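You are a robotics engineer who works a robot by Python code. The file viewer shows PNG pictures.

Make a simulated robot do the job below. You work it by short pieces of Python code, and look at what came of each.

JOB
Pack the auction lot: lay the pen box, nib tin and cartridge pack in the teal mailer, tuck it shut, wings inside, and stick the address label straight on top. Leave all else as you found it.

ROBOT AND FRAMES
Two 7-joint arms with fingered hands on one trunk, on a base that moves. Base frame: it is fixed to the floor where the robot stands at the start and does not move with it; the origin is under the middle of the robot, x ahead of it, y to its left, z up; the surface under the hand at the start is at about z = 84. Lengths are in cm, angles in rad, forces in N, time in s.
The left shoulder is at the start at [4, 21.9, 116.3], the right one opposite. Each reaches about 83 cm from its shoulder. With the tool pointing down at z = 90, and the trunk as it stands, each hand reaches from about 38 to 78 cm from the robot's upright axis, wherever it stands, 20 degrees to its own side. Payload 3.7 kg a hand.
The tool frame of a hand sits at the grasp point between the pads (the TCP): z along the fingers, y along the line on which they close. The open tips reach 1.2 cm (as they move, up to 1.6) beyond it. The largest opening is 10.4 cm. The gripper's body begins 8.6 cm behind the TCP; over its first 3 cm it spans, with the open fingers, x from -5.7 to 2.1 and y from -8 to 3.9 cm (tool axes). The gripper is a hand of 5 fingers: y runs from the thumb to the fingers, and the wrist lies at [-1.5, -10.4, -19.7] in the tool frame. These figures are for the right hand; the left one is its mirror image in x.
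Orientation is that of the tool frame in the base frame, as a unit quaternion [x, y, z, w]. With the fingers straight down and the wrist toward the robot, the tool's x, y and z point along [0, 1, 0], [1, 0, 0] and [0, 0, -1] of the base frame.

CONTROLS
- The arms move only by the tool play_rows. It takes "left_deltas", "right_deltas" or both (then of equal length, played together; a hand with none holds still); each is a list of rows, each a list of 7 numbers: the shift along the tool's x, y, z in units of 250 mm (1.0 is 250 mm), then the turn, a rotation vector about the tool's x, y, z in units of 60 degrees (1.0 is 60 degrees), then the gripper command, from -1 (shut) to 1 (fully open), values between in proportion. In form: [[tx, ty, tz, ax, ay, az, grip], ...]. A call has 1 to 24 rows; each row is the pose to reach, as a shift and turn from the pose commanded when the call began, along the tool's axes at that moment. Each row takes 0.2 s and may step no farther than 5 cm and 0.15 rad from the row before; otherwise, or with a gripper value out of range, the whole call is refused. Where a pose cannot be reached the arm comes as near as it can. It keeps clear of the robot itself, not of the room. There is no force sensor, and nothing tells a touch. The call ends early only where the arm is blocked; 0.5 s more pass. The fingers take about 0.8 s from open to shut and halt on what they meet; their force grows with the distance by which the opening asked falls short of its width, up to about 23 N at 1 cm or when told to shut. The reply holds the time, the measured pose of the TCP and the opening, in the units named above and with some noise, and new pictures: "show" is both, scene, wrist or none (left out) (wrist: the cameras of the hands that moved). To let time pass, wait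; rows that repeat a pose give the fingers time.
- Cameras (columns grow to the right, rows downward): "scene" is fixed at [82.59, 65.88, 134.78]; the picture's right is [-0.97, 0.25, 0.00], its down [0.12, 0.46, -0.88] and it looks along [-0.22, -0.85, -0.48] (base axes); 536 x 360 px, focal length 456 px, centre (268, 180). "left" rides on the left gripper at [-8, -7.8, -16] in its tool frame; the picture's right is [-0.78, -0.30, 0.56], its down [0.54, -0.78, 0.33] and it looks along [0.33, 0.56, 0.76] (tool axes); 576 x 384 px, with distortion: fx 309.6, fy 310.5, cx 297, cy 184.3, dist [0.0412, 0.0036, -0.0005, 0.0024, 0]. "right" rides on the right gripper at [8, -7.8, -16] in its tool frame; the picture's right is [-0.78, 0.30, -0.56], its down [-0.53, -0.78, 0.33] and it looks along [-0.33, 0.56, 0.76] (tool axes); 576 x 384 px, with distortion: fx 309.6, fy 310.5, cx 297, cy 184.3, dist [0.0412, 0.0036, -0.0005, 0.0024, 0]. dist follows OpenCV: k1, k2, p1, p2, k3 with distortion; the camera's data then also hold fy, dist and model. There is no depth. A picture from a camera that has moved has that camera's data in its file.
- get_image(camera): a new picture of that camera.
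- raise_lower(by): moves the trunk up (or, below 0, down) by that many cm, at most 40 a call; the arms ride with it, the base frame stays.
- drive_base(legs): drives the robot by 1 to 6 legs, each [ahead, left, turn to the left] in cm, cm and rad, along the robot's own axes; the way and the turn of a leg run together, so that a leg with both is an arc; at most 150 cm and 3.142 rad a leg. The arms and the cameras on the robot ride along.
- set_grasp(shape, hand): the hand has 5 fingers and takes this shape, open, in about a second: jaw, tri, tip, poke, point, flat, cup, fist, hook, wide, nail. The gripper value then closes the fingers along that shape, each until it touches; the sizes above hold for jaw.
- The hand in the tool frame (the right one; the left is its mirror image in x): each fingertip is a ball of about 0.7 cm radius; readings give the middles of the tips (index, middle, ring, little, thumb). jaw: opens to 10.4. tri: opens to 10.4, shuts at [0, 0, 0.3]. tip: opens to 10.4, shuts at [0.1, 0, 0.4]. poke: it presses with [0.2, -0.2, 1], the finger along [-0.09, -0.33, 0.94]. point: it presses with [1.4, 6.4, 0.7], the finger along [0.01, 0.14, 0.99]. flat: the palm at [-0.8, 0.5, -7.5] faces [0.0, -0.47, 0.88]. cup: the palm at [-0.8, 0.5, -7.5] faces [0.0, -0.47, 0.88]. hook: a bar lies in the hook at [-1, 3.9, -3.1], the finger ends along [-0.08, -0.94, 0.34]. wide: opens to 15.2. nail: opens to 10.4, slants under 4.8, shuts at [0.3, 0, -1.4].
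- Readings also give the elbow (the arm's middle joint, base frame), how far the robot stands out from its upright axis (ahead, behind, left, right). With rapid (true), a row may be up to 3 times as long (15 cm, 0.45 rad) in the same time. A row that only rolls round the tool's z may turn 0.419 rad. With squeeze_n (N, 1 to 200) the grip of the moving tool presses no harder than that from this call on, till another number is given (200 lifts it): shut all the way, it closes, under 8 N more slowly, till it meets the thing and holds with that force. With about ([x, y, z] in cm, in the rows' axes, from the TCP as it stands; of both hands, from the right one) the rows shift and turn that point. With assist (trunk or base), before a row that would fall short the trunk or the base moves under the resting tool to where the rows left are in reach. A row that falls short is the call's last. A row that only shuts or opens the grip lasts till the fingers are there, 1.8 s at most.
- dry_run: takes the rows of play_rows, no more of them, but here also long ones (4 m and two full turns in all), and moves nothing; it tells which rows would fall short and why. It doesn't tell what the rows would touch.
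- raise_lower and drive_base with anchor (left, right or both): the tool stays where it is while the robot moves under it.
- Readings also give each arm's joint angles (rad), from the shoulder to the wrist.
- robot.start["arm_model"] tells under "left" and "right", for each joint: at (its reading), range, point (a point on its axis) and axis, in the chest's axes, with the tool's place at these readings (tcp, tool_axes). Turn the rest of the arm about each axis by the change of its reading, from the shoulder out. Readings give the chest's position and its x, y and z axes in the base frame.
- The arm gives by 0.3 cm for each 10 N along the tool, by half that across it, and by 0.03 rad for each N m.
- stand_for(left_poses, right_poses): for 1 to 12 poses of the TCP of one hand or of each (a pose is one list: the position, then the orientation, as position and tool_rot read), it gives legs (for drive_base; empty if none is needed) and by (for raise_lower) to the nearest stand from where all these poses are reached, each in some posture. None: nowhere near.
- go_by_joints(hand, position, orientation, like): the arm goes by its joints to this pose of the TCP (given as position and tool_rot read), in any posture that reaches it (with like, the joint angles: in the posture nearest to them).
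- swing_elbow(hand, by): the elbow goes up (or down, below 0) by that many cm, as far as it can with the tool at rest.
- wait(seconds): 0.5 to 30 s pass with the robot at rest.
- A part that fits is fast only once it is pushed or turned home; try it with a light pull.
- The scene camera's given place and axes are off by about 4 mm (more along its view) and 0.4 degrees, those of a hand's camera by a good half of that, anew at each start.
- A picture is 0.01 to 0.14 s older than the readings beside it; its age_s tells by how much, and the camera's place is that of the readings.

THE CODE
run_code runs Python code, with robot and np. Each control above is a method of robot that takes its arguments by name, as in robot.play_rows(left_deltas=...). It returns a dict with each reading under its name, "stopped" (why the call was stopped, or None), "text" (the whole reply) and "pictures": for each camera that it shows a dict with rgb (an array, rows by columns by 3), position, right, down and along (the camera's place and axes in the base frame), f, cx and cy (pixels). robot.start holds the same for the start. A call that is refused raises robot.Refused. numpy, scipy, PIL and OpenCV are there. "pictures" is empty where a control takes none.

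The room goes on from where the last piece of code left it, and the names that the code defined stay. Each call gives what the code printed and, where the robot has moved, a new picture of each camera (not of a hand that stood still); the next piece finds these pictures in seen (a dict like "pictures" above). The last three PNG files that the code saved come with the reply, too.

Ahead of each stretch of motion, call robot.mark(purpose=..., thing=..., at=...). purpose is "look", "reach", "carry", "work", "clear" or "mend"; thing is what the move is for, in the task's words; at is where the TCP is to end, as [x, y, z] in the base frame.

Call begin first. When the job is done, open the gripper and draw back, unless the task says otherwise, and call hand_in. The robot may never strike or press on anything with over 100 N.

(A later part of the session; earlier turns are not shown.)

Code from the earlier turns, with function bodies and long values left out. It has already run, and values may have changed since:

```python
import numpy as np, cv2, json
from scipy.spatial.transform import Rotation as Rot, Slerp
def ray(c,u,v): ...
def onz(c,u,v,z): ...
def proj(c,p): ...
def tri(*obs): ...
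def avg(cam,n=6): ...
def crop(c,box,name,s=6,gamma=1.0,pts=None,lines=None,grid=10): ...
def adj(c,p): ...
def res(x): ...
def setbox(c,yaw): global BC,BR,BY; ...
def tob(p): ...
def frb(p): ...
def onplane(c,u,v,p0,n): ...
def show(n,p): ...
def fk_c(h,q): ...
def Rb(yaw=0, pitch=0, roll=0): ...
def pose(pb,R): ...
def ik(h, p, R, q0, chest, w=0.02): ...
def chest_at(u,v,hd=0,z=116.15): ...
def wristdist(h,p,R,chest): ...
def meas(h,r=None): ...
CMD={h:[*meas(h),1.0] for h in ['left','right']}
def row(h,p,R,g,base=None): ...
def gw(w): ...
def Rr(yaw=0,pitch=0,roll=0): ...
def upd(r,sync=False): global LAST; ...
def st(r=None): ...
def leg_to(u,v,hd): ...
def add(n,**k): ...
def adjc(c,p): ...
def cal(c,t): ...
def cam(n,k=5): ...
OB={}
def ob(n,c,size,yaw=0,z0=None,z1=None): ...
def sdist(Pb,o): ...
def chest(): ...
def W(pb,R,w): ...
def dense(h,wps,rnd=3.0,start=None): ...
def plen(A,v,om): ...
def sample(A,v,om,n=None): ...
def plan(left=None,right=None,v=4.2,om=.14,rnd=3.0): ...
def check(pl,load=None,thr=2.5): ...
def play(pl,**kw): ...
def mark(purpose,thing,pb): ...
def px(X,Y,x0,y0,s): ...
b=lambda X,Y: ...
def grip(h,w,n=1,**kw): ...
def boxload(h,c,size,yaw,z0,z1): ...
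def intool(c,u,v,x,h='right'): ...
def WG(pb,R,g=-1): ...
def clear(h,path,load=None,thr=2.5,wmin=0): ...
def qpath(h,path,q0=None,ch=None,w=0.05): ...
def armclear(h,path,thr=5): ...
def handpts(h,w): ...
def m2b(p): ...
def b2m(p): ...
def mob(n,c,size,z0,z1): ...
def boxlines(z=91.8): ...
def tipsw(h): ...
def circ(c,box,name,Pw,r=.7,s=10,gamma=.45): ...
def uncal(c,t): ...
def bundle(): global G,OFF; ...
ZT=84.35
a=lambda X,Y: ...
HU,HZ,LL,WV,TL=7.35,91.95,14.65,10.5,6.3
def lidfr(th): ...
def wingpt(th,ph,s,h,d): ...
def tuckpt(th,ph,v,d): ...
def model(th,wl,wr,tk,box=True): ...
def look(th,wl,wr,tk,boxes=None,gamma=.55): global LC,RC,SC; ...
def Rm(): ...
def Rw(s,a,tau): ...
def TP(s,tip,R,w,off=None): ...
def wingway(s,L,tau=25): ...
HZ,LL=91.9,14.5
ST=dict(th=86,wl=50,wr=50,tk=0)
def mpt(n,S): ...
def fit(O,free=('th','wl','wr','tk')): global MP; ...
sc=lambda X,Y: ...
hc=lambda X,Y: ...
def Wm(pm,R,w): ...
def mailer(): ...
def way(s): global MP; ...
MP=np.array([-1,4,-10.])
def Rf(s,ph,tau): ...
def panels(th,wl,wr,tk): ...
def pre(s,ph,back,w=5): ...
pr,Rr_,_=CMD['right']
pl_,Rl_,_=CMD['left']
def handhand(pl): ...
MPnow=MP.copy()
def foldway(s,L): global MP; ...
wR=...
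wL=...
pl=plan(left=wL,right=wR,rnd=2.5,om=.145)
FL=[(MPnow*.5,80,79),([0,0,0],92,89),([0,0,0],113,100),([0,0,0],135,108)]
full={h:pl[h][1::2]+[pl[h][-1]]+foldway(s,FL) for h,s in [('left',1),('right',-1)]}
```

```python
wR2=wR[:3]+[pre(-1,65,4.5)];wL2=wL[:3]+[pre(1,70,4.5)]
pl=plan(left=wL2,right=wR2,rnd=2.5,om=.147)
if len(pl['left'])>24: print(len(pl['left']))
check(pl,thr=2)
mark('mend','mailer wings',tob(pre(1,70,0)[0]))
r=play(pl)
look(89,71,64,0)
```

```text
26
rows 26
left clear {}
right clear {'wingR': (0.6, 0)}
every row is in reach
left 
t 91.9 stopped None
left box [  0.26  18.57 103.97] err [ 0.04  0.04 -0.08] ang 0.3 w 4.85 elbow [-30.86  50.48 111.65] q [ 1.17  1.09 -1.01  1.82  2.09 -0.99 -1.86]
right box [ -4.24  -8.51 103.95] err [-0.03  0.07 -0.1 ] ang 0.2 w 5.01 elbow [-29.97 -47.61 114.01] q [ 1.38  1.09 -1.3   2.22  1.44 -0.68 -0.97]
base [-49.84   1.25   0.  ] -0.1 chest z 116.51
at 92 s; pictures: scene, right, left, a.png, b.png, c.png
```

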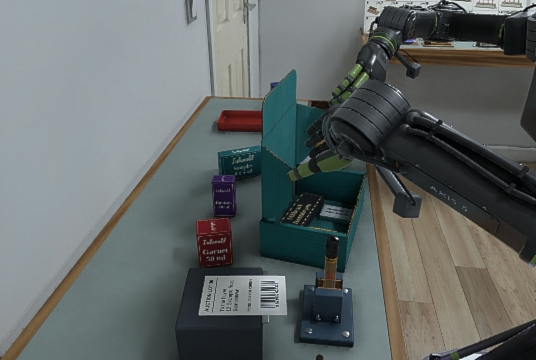

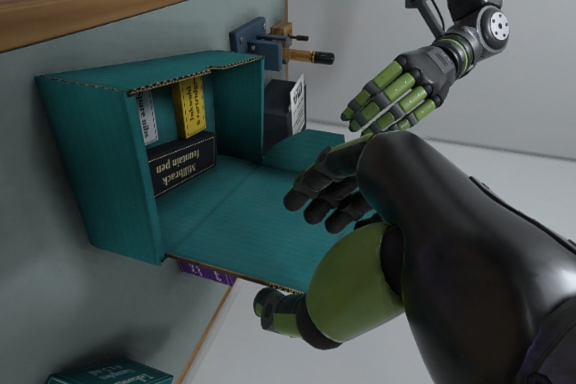

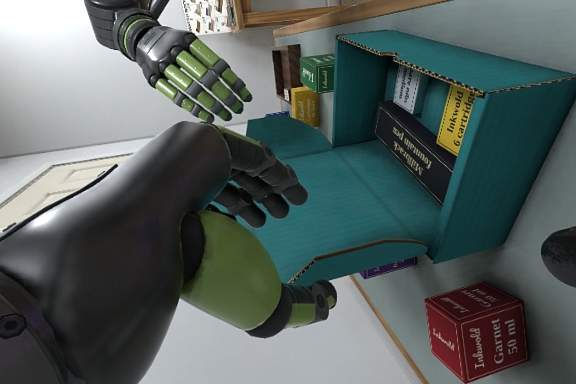

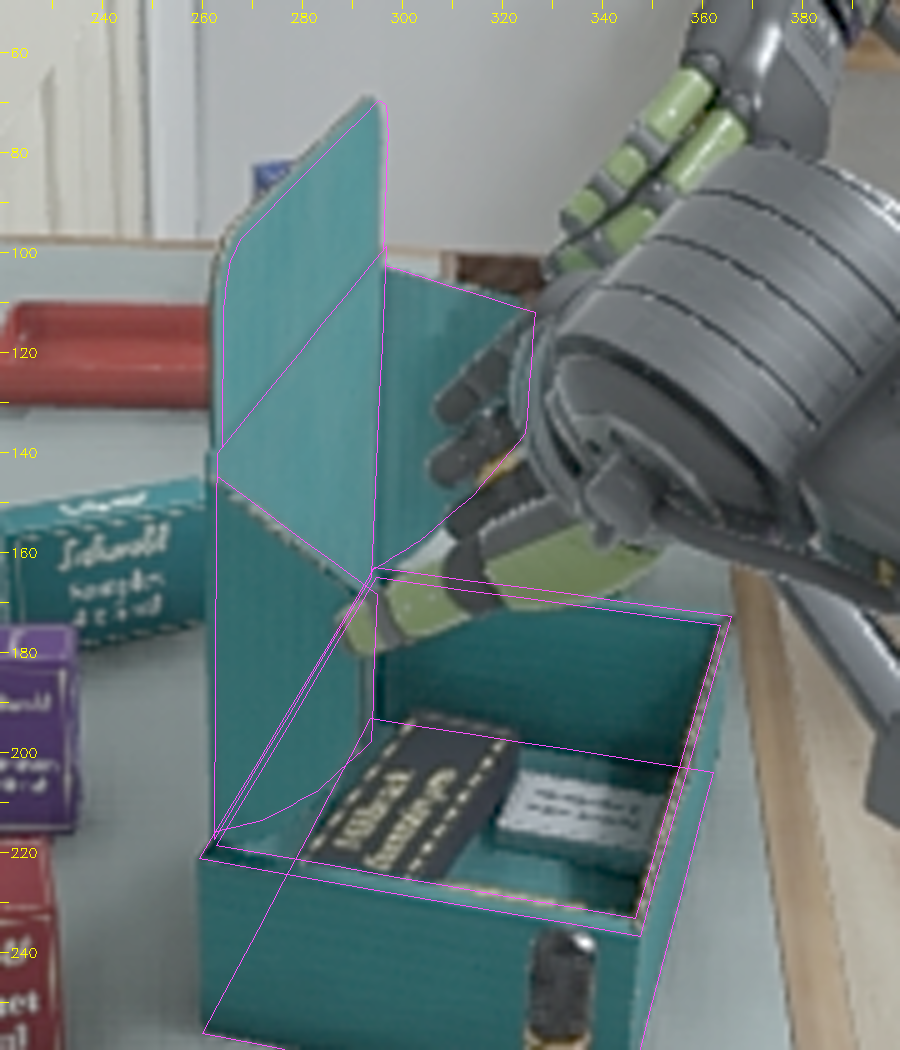

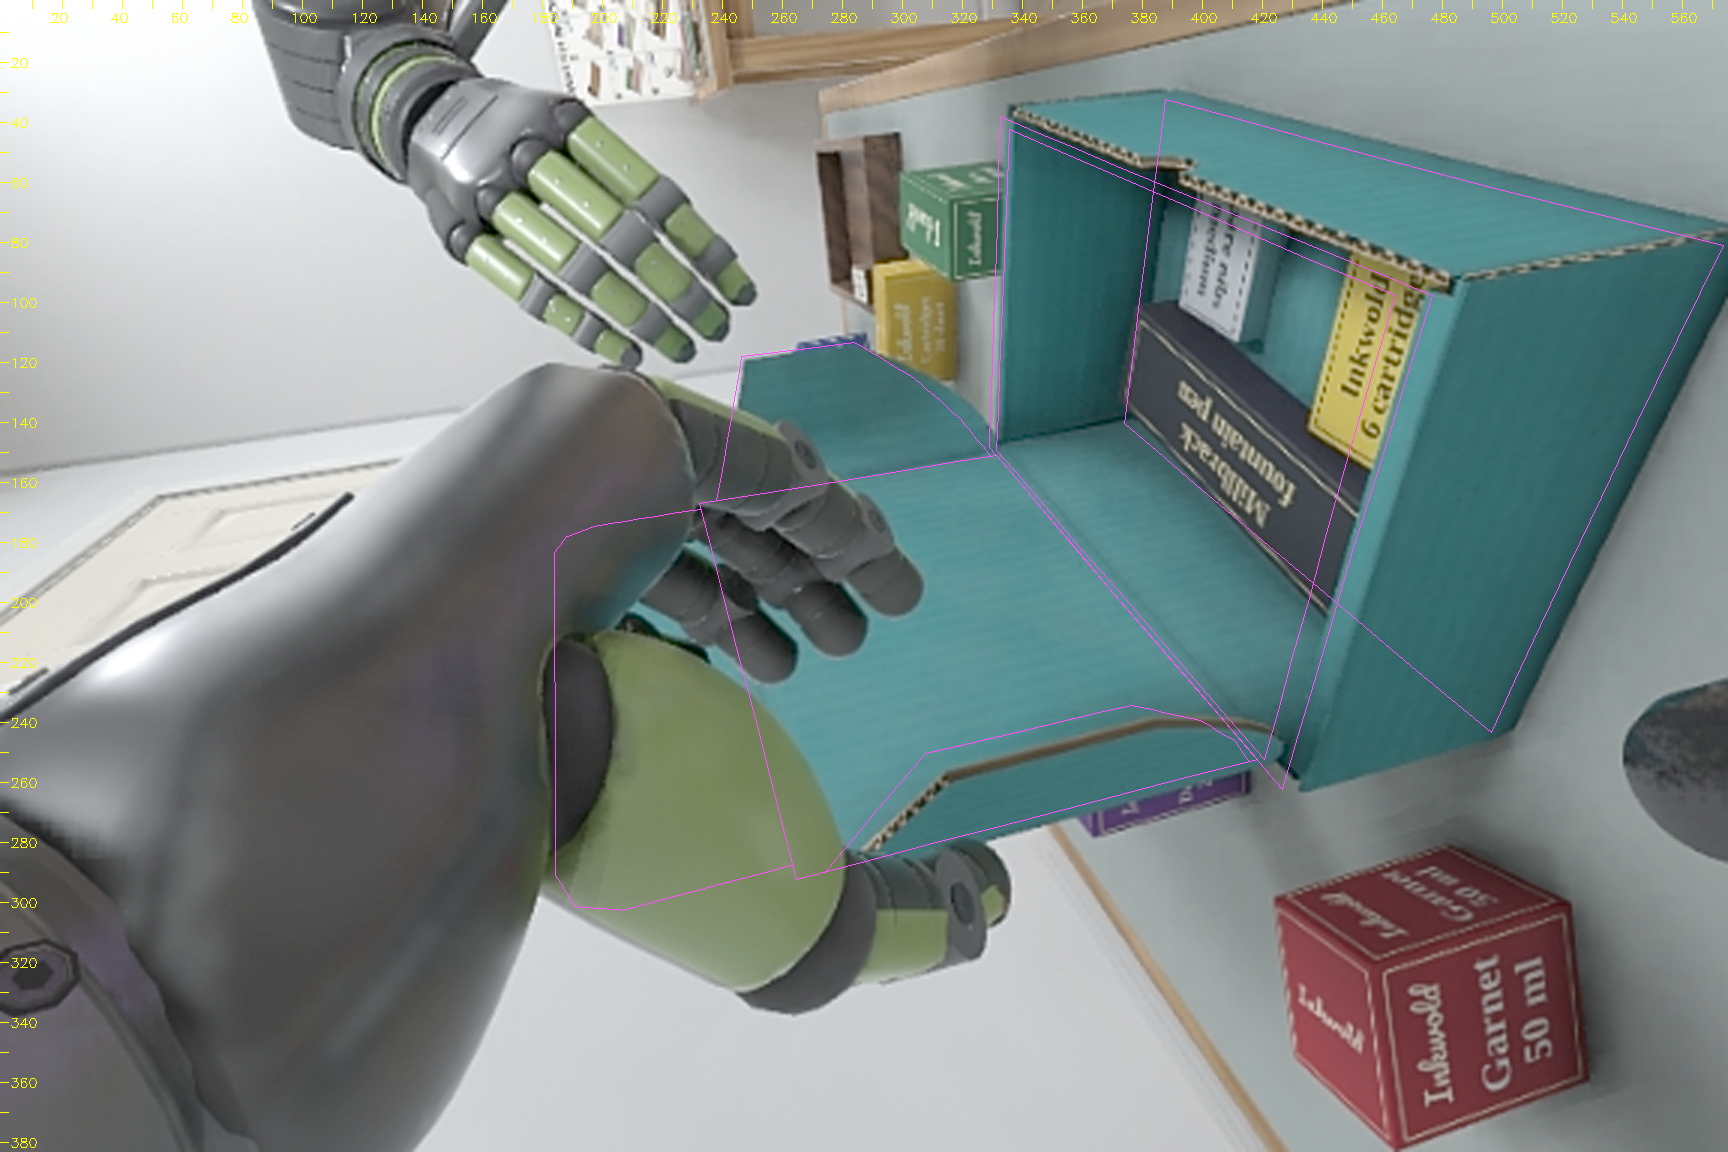

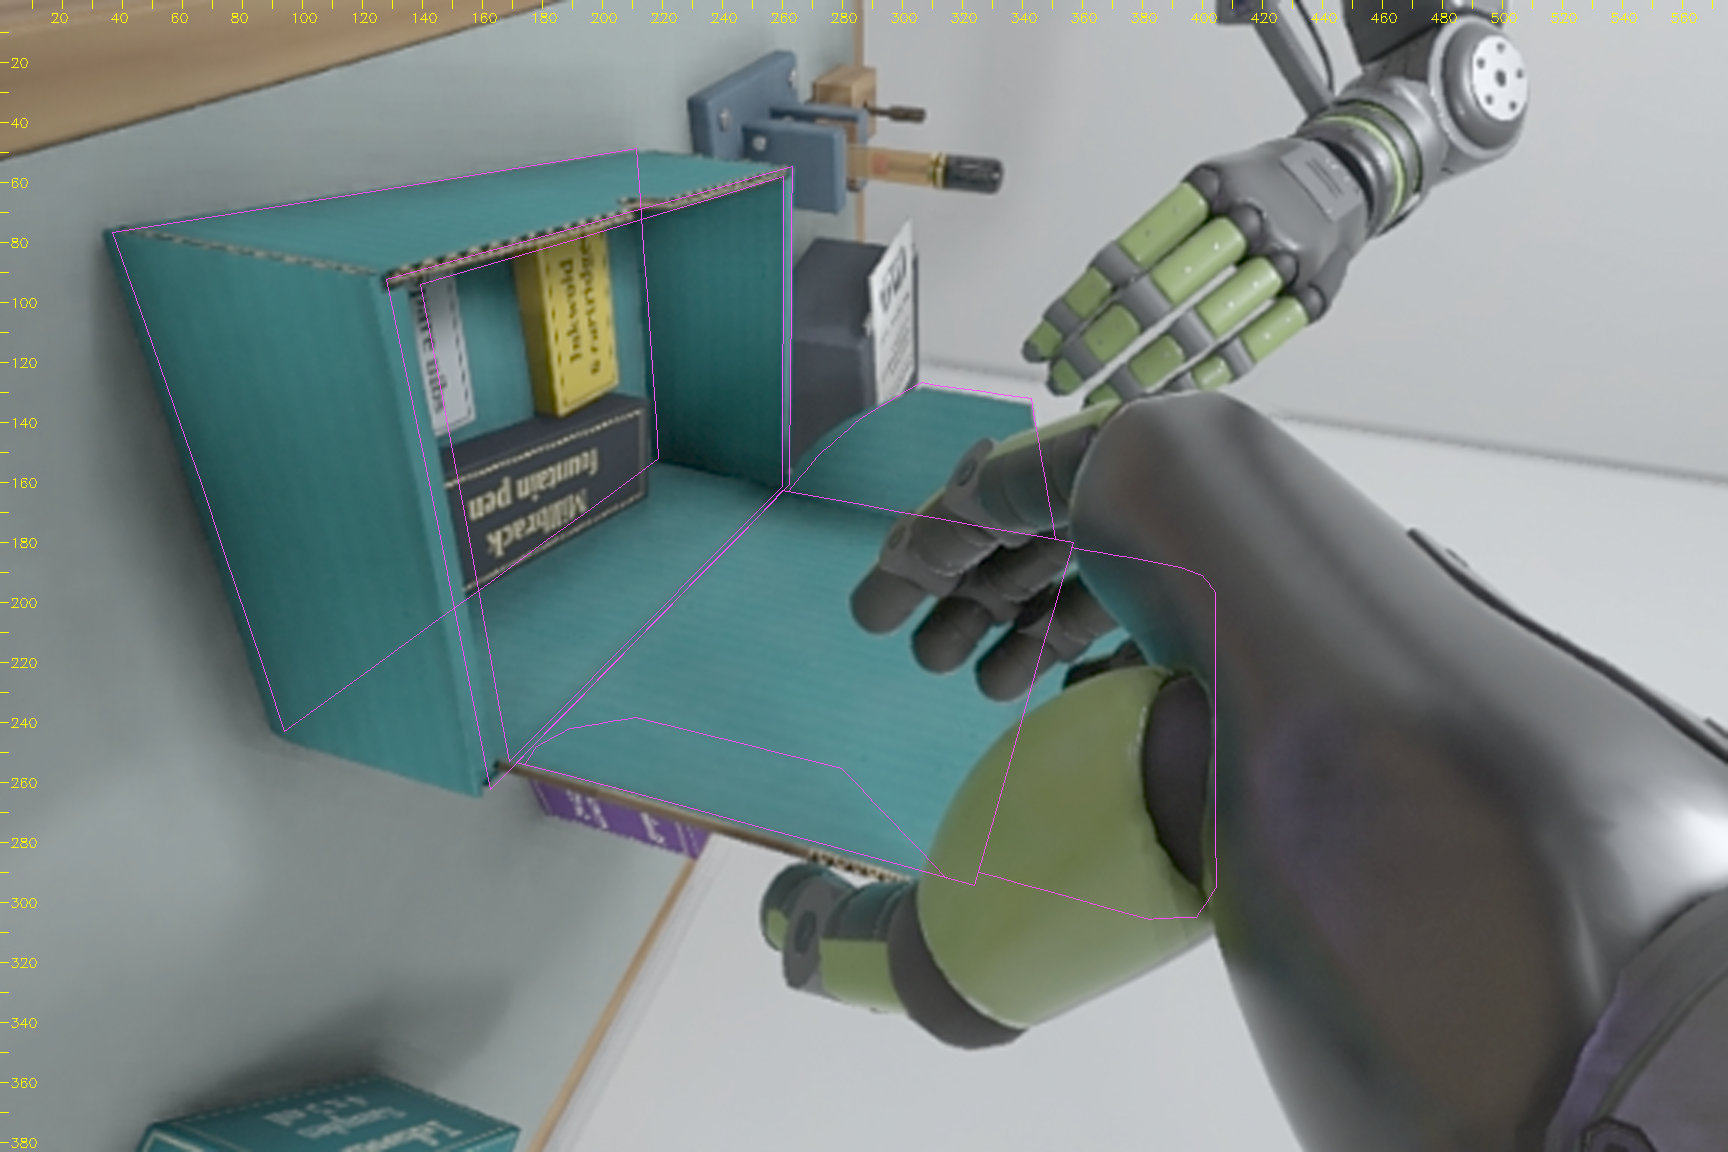

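```python
ST.update(th=90,wl=66,wr=50,tk=0)
fit([(SC,'LBt',sc(198,853)),(SC,'LFt',sc(640,925)),(SC,'LBb',sc(201,1025)),(LC,'LFt',hc(1468,280)),(LC,'LBt',hc(1303,792)),(LC,'LBb',hc(1512,727)),(LC,'RFt',hc(1008,105)),(LC,'RFb',hc(1172,90)),
     (RC,'RFb',hc(105,230)),(RC,'RFt',hc(372,275)),(RC,'RBt',hc(480,796)),(RC,'RBb',hc(274,733)),(RC,'LFt',hc(792,167)),
     (LC,'wtipL',hc(946,776)),(LC,'w2L',hc(1155,722)),(RC,'wtipL',hc(1031,403)),(RC,'w2L',hc(920,386)),(LC,'wtipR',hc(742,358)),(LC,'w2R',hc(857,345)),(RC,'wtipR',hc(812,857)),
     (SC,'wrootL',sc(208,470)),(SC,'wrootR',sc(380,264))],free=('th','wl','wr'))
```

```text
MP [ -1.48   5.1  -10.24] {'th': np.float64(89.1), 'wl': np.float64(64.8), 'wr': np.float64(47.0), 'tk': 0} cost 15.4
at 92 s; pictures: none, as the robot has not moved
```

```python
mailer();panels(89,65,47,0);MPnow=MP.copy()
PD,PH=4.4,10.5
def pre(s,ph,back,w=4,tau=60):
    R=Rf(s,ph,tau);p,_,g=Wm(wingpt(89.3,ph,s,PH,PD),R,w);return (p-R[:,2]*back,R,g)
pl=plan(left=[pre(1,65,3.5),pre(1,65,0)],right=[pre(-1,49,3.5),pre(-1,49,0)],v=2.2,om=.1,rnd=1.2)
check(pl,thr=2)
def Rlid(s,al,tau0,rot):
    return Rm()@Rot.from_euler('y',-rot,degrees=True).as_matrix()@Rm().T@Rf(s,al,tau0)
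def foldway(s,L):
    global MP
    out=[]
    for mp,th,ph,al,rot in L:
        MP=np.array(mp,float);out.append(Wm(wingpt(th,ph,s,PH,PD),Rlid(s,al,60,rot),0))
    MP=MPnow.copy();return out
MT=np.array([-1.0,0,0])
FL=[((MPnow+MT)/2,89,80,76,0),(MT,89,106,97,0)]
FD=[(MT,th,106,97,(89-th)*.8) for th in (80,70,60,50,42,34)]
print(Rlid(1,97,60,44)[:,2]@BR)
full={h:pl[h]+foldway(s,FL+FD) for h,s in [('left',1),('right',-1)]}
check(full,thr=-5);handhand(full)
for h,s in [('left',1),('right',-1)]:
    pp=pl[h]+sample(dense(h,foldway(s,FL+FD),start=pl[h][-1]),1.5,.08);armclear(h,pp);print(qpath(h,pp)[-1])
MP=MT.copy();mailer();panels(34,106,106,0)
for h,s in [('left',1),('right',-1)]: clear(h,foldway(s,FD[-1:]))
MP=MT.copy();panels(89,106,106,0)
for h,s in [('left',1),('right',-1)]: clear(h,foldway(s,FL[-1:]))
MP=MPnow.copy();mailer();panels(89,65,47,0)
```

```text
rows 8
left clear {'wingL': (1.8, 7), 'lid': (1.3, 7), 'tuck': (1.5, 7)}
right clear {'wingR': (1.1, 2), 'lid': (1.7, 7), 'tuck': (1.9, 7)}
every row is in reach
left 
[ 0.95 -0.11 -0.28]
rows 16
left clear {}
right clear {}
every row is in reach
left 
hand-hand (np.float64(9.2), 15)
left arm {} ikerr 0.0 elbow end [-32.1   46.85 100.46] q [ 0.69  0.9  -1.3   2.34 -0.4  -0.78  0.01]
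[  0.69   0.9   -1.3    2.34  -0.4   -0.78   0.01   0.    27.7  -32.1   46.85 100.46]
right arm {} ikerr 0.0 elbow end [-33.72 -46.27 102.48] q [ 0.68  1.   -1.29  2.35 -0.44 -0.71  0.09]
[  0.68   1.    -1.29   2.35  -0.44  -0.71   0.09   0.    27.31 -33.72 -46.27 102.48]
left clear {'front': (1.8, 0), 'sideL': (1.6, 0), 'lid': (-0.4, 0), 'tuck': (-0.2, 0), 'wingL': (-0.3, 0)}
right clear {'front': (1.8, 0), 'sideR': (1.6, 0), 'lid': (-0.4, 0), 'tuck': (-0.2, 0), 'wingR': (-0.3, 0)}
left clear {'lid': (0.1, 0), 'tuck': (0.5, 0), 'wingL': (-0.2, 0)}
right clear {'lid': (0.1, 0), 'tuck': (0.5, 0), 'wingR': (-0.2, 0)}
at 92 s; pictures: scene
```

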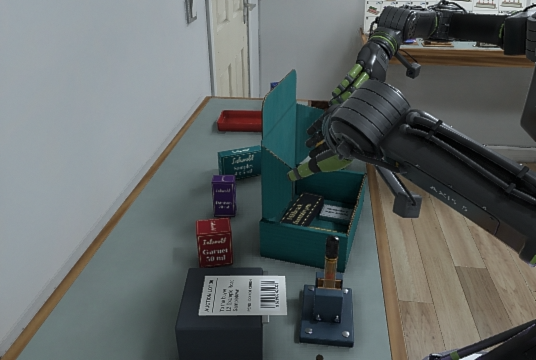

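```python
PD,PH,TAU=4.7,10.5,54
pl=plan(left=[pre(1,65,3.2,4,TAU),pre(1,65,0,4,TAU)],right=[pre(-1,49,3.2,4.4,TAU),pre(-1,48,0,4,TAU)],v=2.2,om=.1,rnd=1.2)
check(pl,thr=2)
mark('reach','mailer wings',tob(pl['left'][-1][0]))
r=play(pl)
r=play({h:[(CMD[h][0],CMD[h][1],-1)] for h in ['left','right']},squeeze_n=16)
for h in ['left','right']: print(np.array(r[h+'_fingertips']))
look(89,65,48,0)
```

```text
rows 7
left clear {'wingL': (1.8, 6), 'lid': (1.9, 6), 'tuck': (1.9, 6)}
right clear {'wingR': (1.2, 1)}
every row is in reach
left 
t 93.8 stopped None
left box [  3.69  16.81 102.28] err [ 0.04 -0.05 -0.07] ang 0.2 w 4.02 elbow [-24.12  45.88 112.46] q [ 1.33  0.84 -1.13  1.49  2.08 -1.28 -1.82]
right box [ -0.2   -9.07 102.33] err [ 0.03 -0.07 -0.03] ang 0.3 w 4.14 elbow [-24.63 -43.68 113.67] q [ 1.39  0.87 -1.25  1.75  2.01 -1.06 -1.58]
base [-49.84   1.25   0.  ] -0.1 chest z 116.86
t 96.3 stopped None
left box [  3.7   16.82 102.33] err [ 0.04 -0.04 -0.02] ang 0.4 w 0.03 elbow [-23.94  45.79 112.4 ] q [ 1.33  0.84 -1.13  1.49  2.08 -1.28 -1.82]
right box [ -0.12  -8.95 102.15] err [ 0.11  0.05 -0.21] ang 0.3 w 0.15 elbow [-24.42 -43.61 113.64] q [ 1.39  0.87 -1.25  1.75  2.01 -1.06 -1.58]
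base [-49.84   1.25   0.  ] -0.1 chest z 116.86
[[-0.83  0.18  0.45]
 [ 1.1   0.27  0.34]
 [ 2.76  0.33  0.19]
 [ 4.38  0.15 -1.21]
 [-0.08 -1.1   0.28]]
[[ 0.46  0.2   0.31]
 [-1.19  0.31  0.45]
 [-2.8   0.43 -0.01]
 [-4.29  0.21 -1.24]
 [ 0.02 -1.12  0.25]]
at 96 s; pictures: scene, right, left, a.png, b.png, c.png
```

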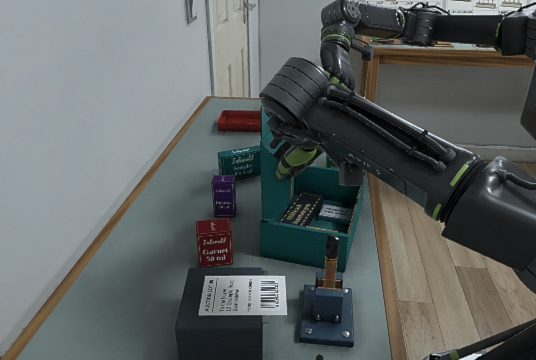

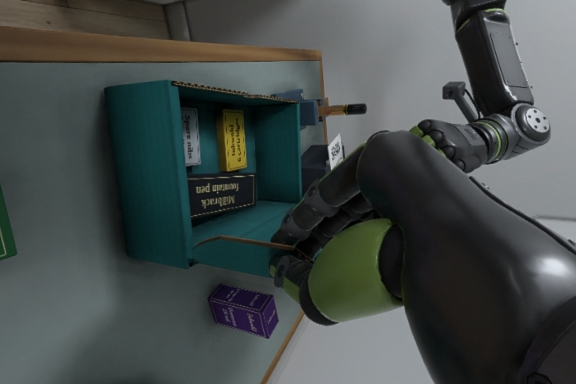

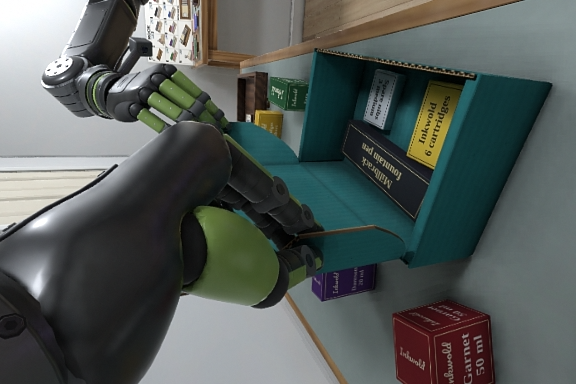

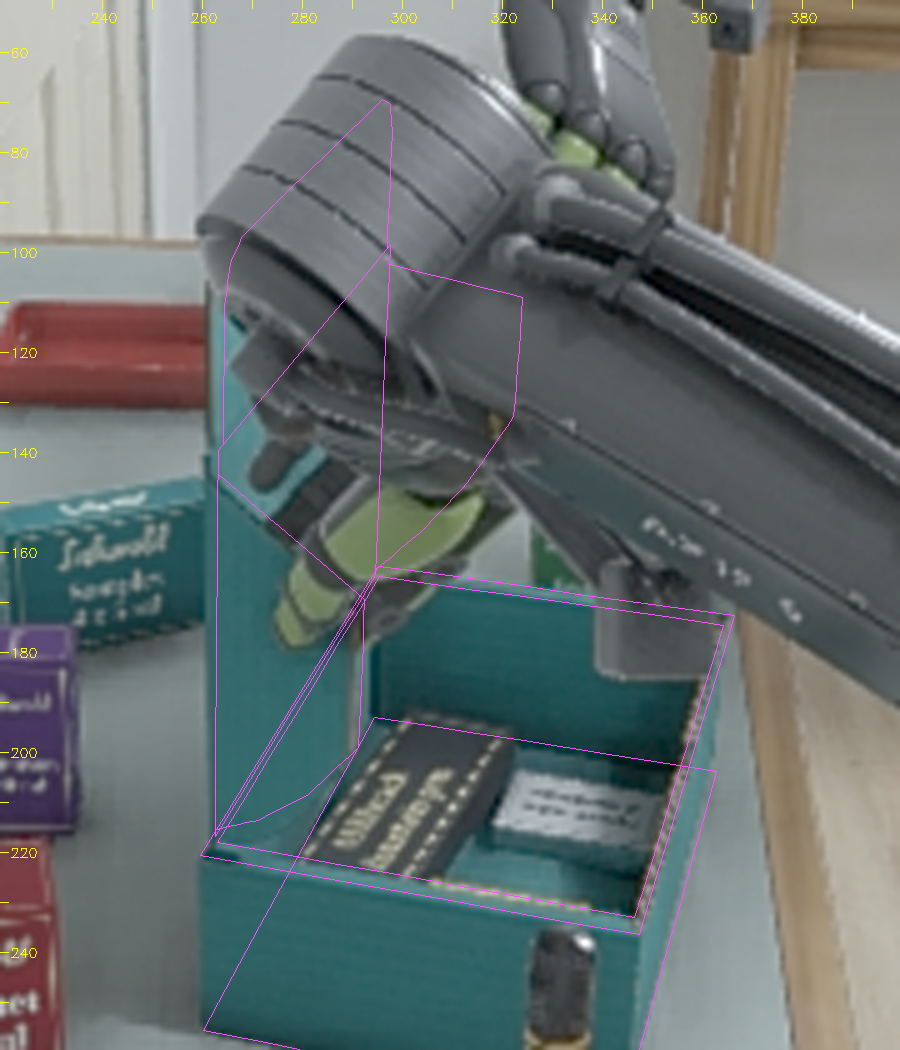

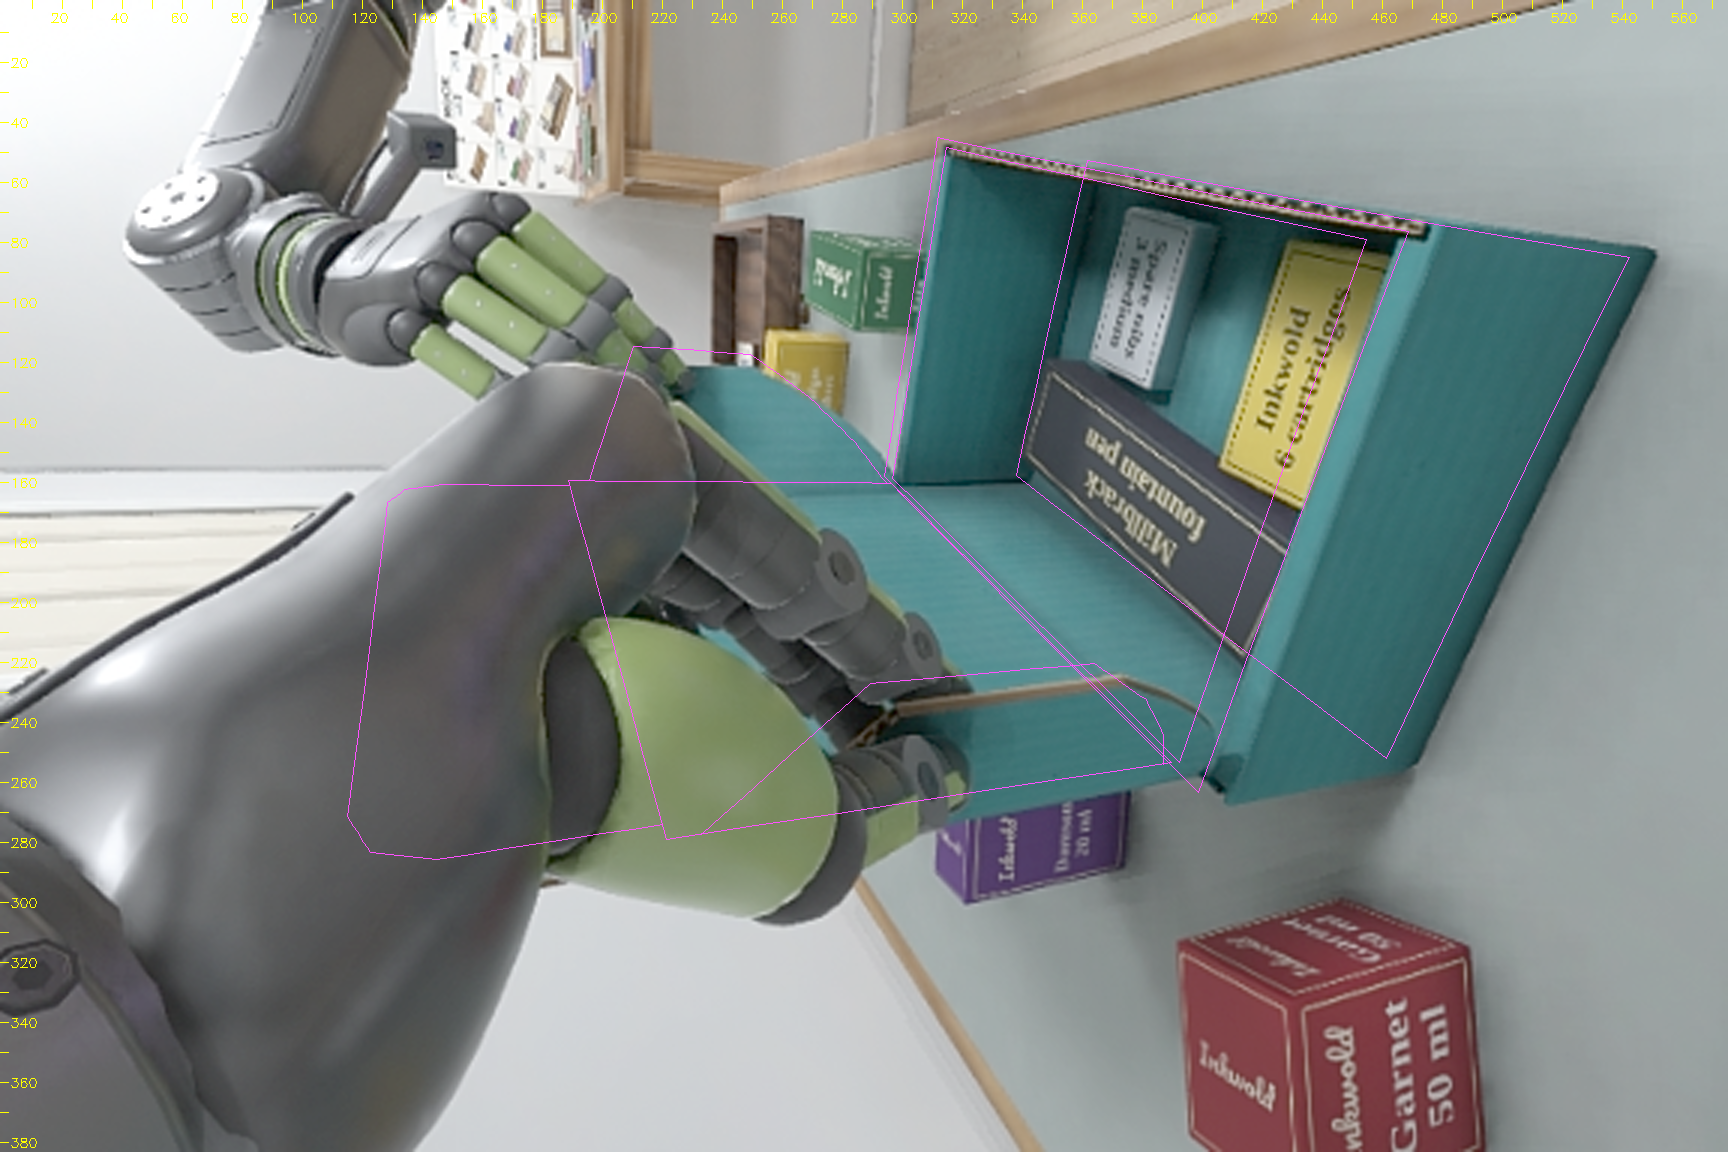

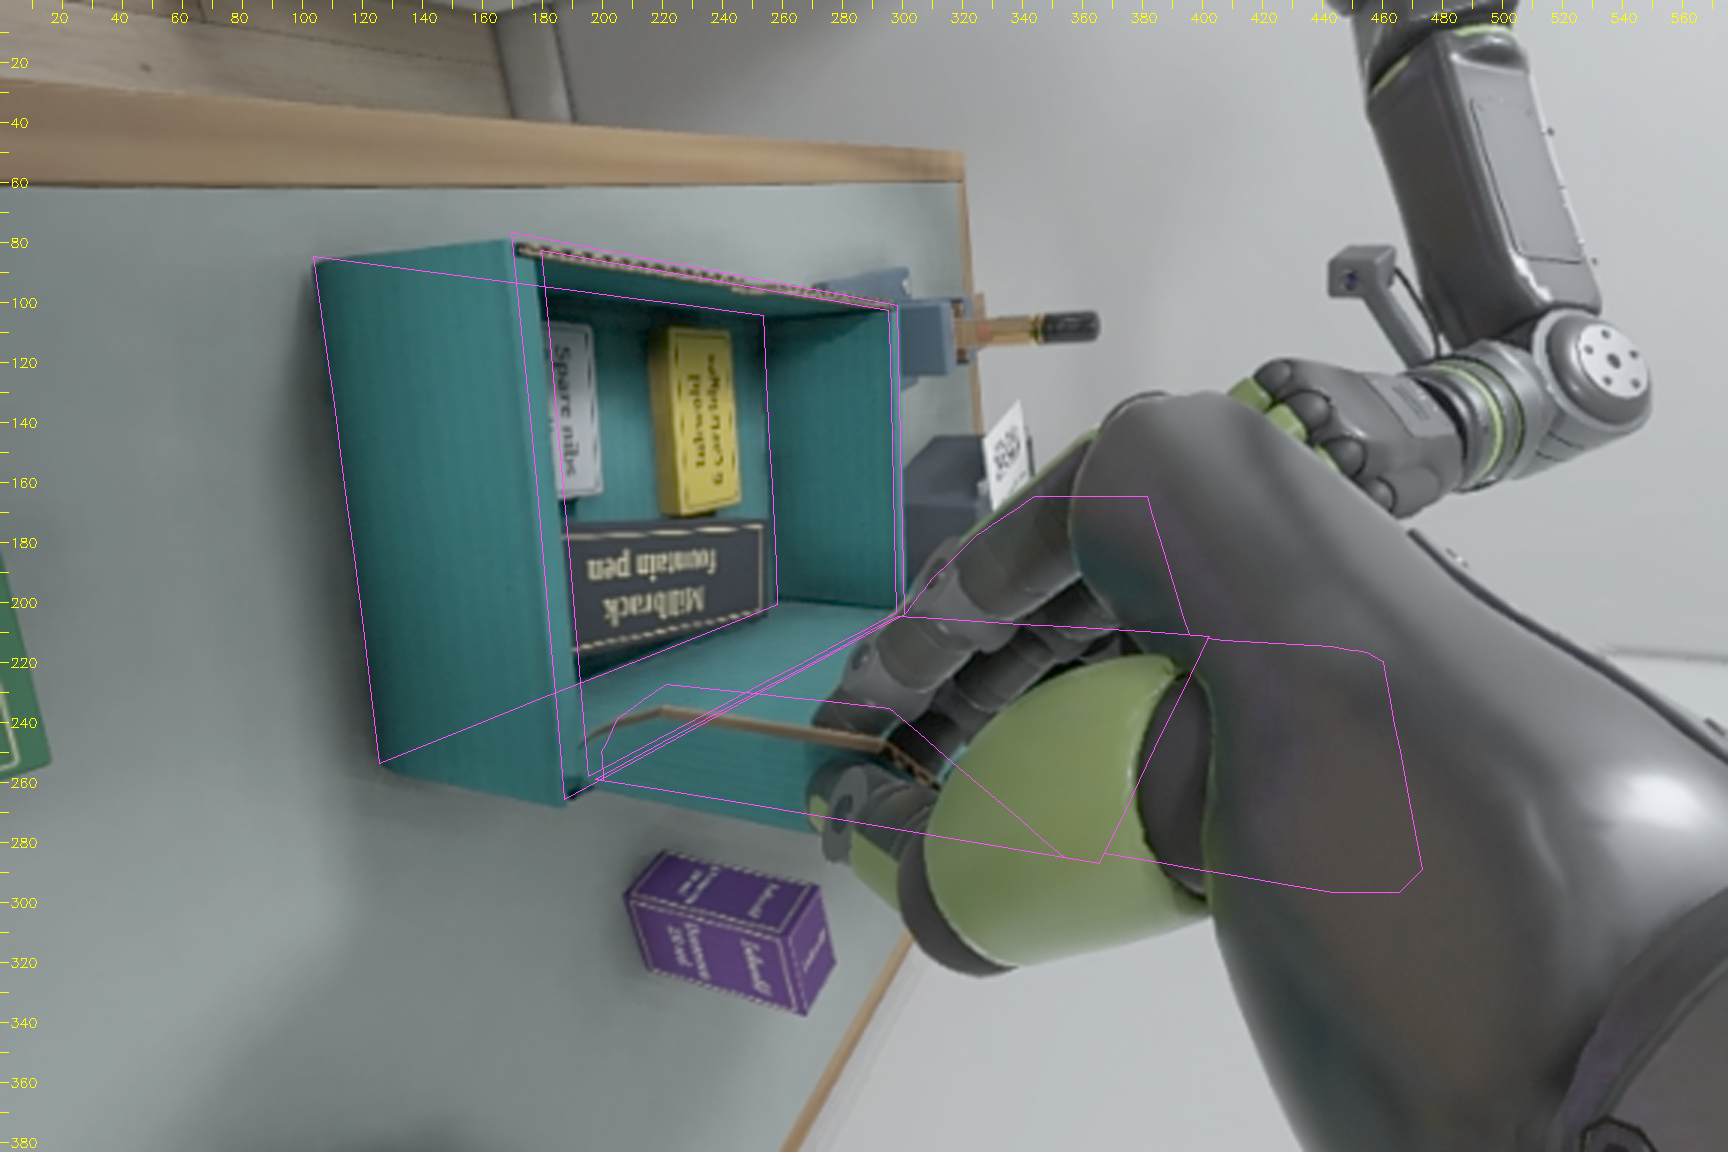

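```python
def foldway(s,L):
    global MP
    out=[];keep=MP.copy()
    for mp,th,ph,al,rot in L:
        MP=np.array(mp,float);R=Rlid(s,al,TAU,rot);p,_,g=Wm(wingpt(th,ph,s,PH,PD),R,0);out.append((p+R[:,1]*.42,R,g))
    MP=keep;return out
MT=np.array([-1.0,0.3,0])
def FL(s):
    p0=65 if s>0 else 48
    return [(MPnow*(1-k)+MT*k,89.3,p0+(103-p0)*k,p0+(98-p0)*k,0) for k in (.33,.66,1)]+[(MT,th,104,99,(89.3-th)*.92) for th in (80,70,60)]
pl=plan(left=foldway(1,FL(1)),right=foldway(-1,FL(-1)),v=1.4,om=.085,rnd=1.0)
check(pl,thr=-5);handhand(pl)
mark('work','mailer wings and lid',tob(foldway(1,[(MT,34,104,99,51)])[0][0]))
r=play(pl)
for h in ['left','right']: print(np.array(r[h+'_fingertips']))
MP=MT.copy();look(60,104,104,0)
```

```text
rows 17
left clear {}
right clear {}
every row is in reach
left 
hand-hand (np.float64(8.0), 16)
t 100.3 stopped None
left box [-2.81  9.33 98.87] err [-0.02  0.08  0.13] ang 0.2 w 0.03 elbow [-26.91  46.87 106.89] q [ 1.09  0.89 -1.38  2.37  0.13 -0.93 -0.  ]
right box [-2.8  -8.78 98.57] err [-0.01 -0.13 -0.17] ang 0.3 w 0.0 elbow [-28.21 -45.83 108.65] q [ 1.13  0.98 -1.44  2.39  0.12 -0.87  0.04]
base [-49.84   1.25   0.  ] -0.1 chest z 116.47
[[-0.34  0.33  0.37]
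 [ 1.1   0.27  0.34]
 [ 2.7   0.14 -0.02]
 [ 4.38  0.15 -1.21]
 [ 0.06 -0.93  0.12]]
[[ 0.36  0.03  0.28]
 [-1.06  0.1   0.38]
 [-2.65  0.25 -0.02]
 [-4.29  0.21 -1.24]
 [-0.13 -1.15  0.23]]
at 100 s; pictures: scene, right, left, a.png, b.png, c.png
```

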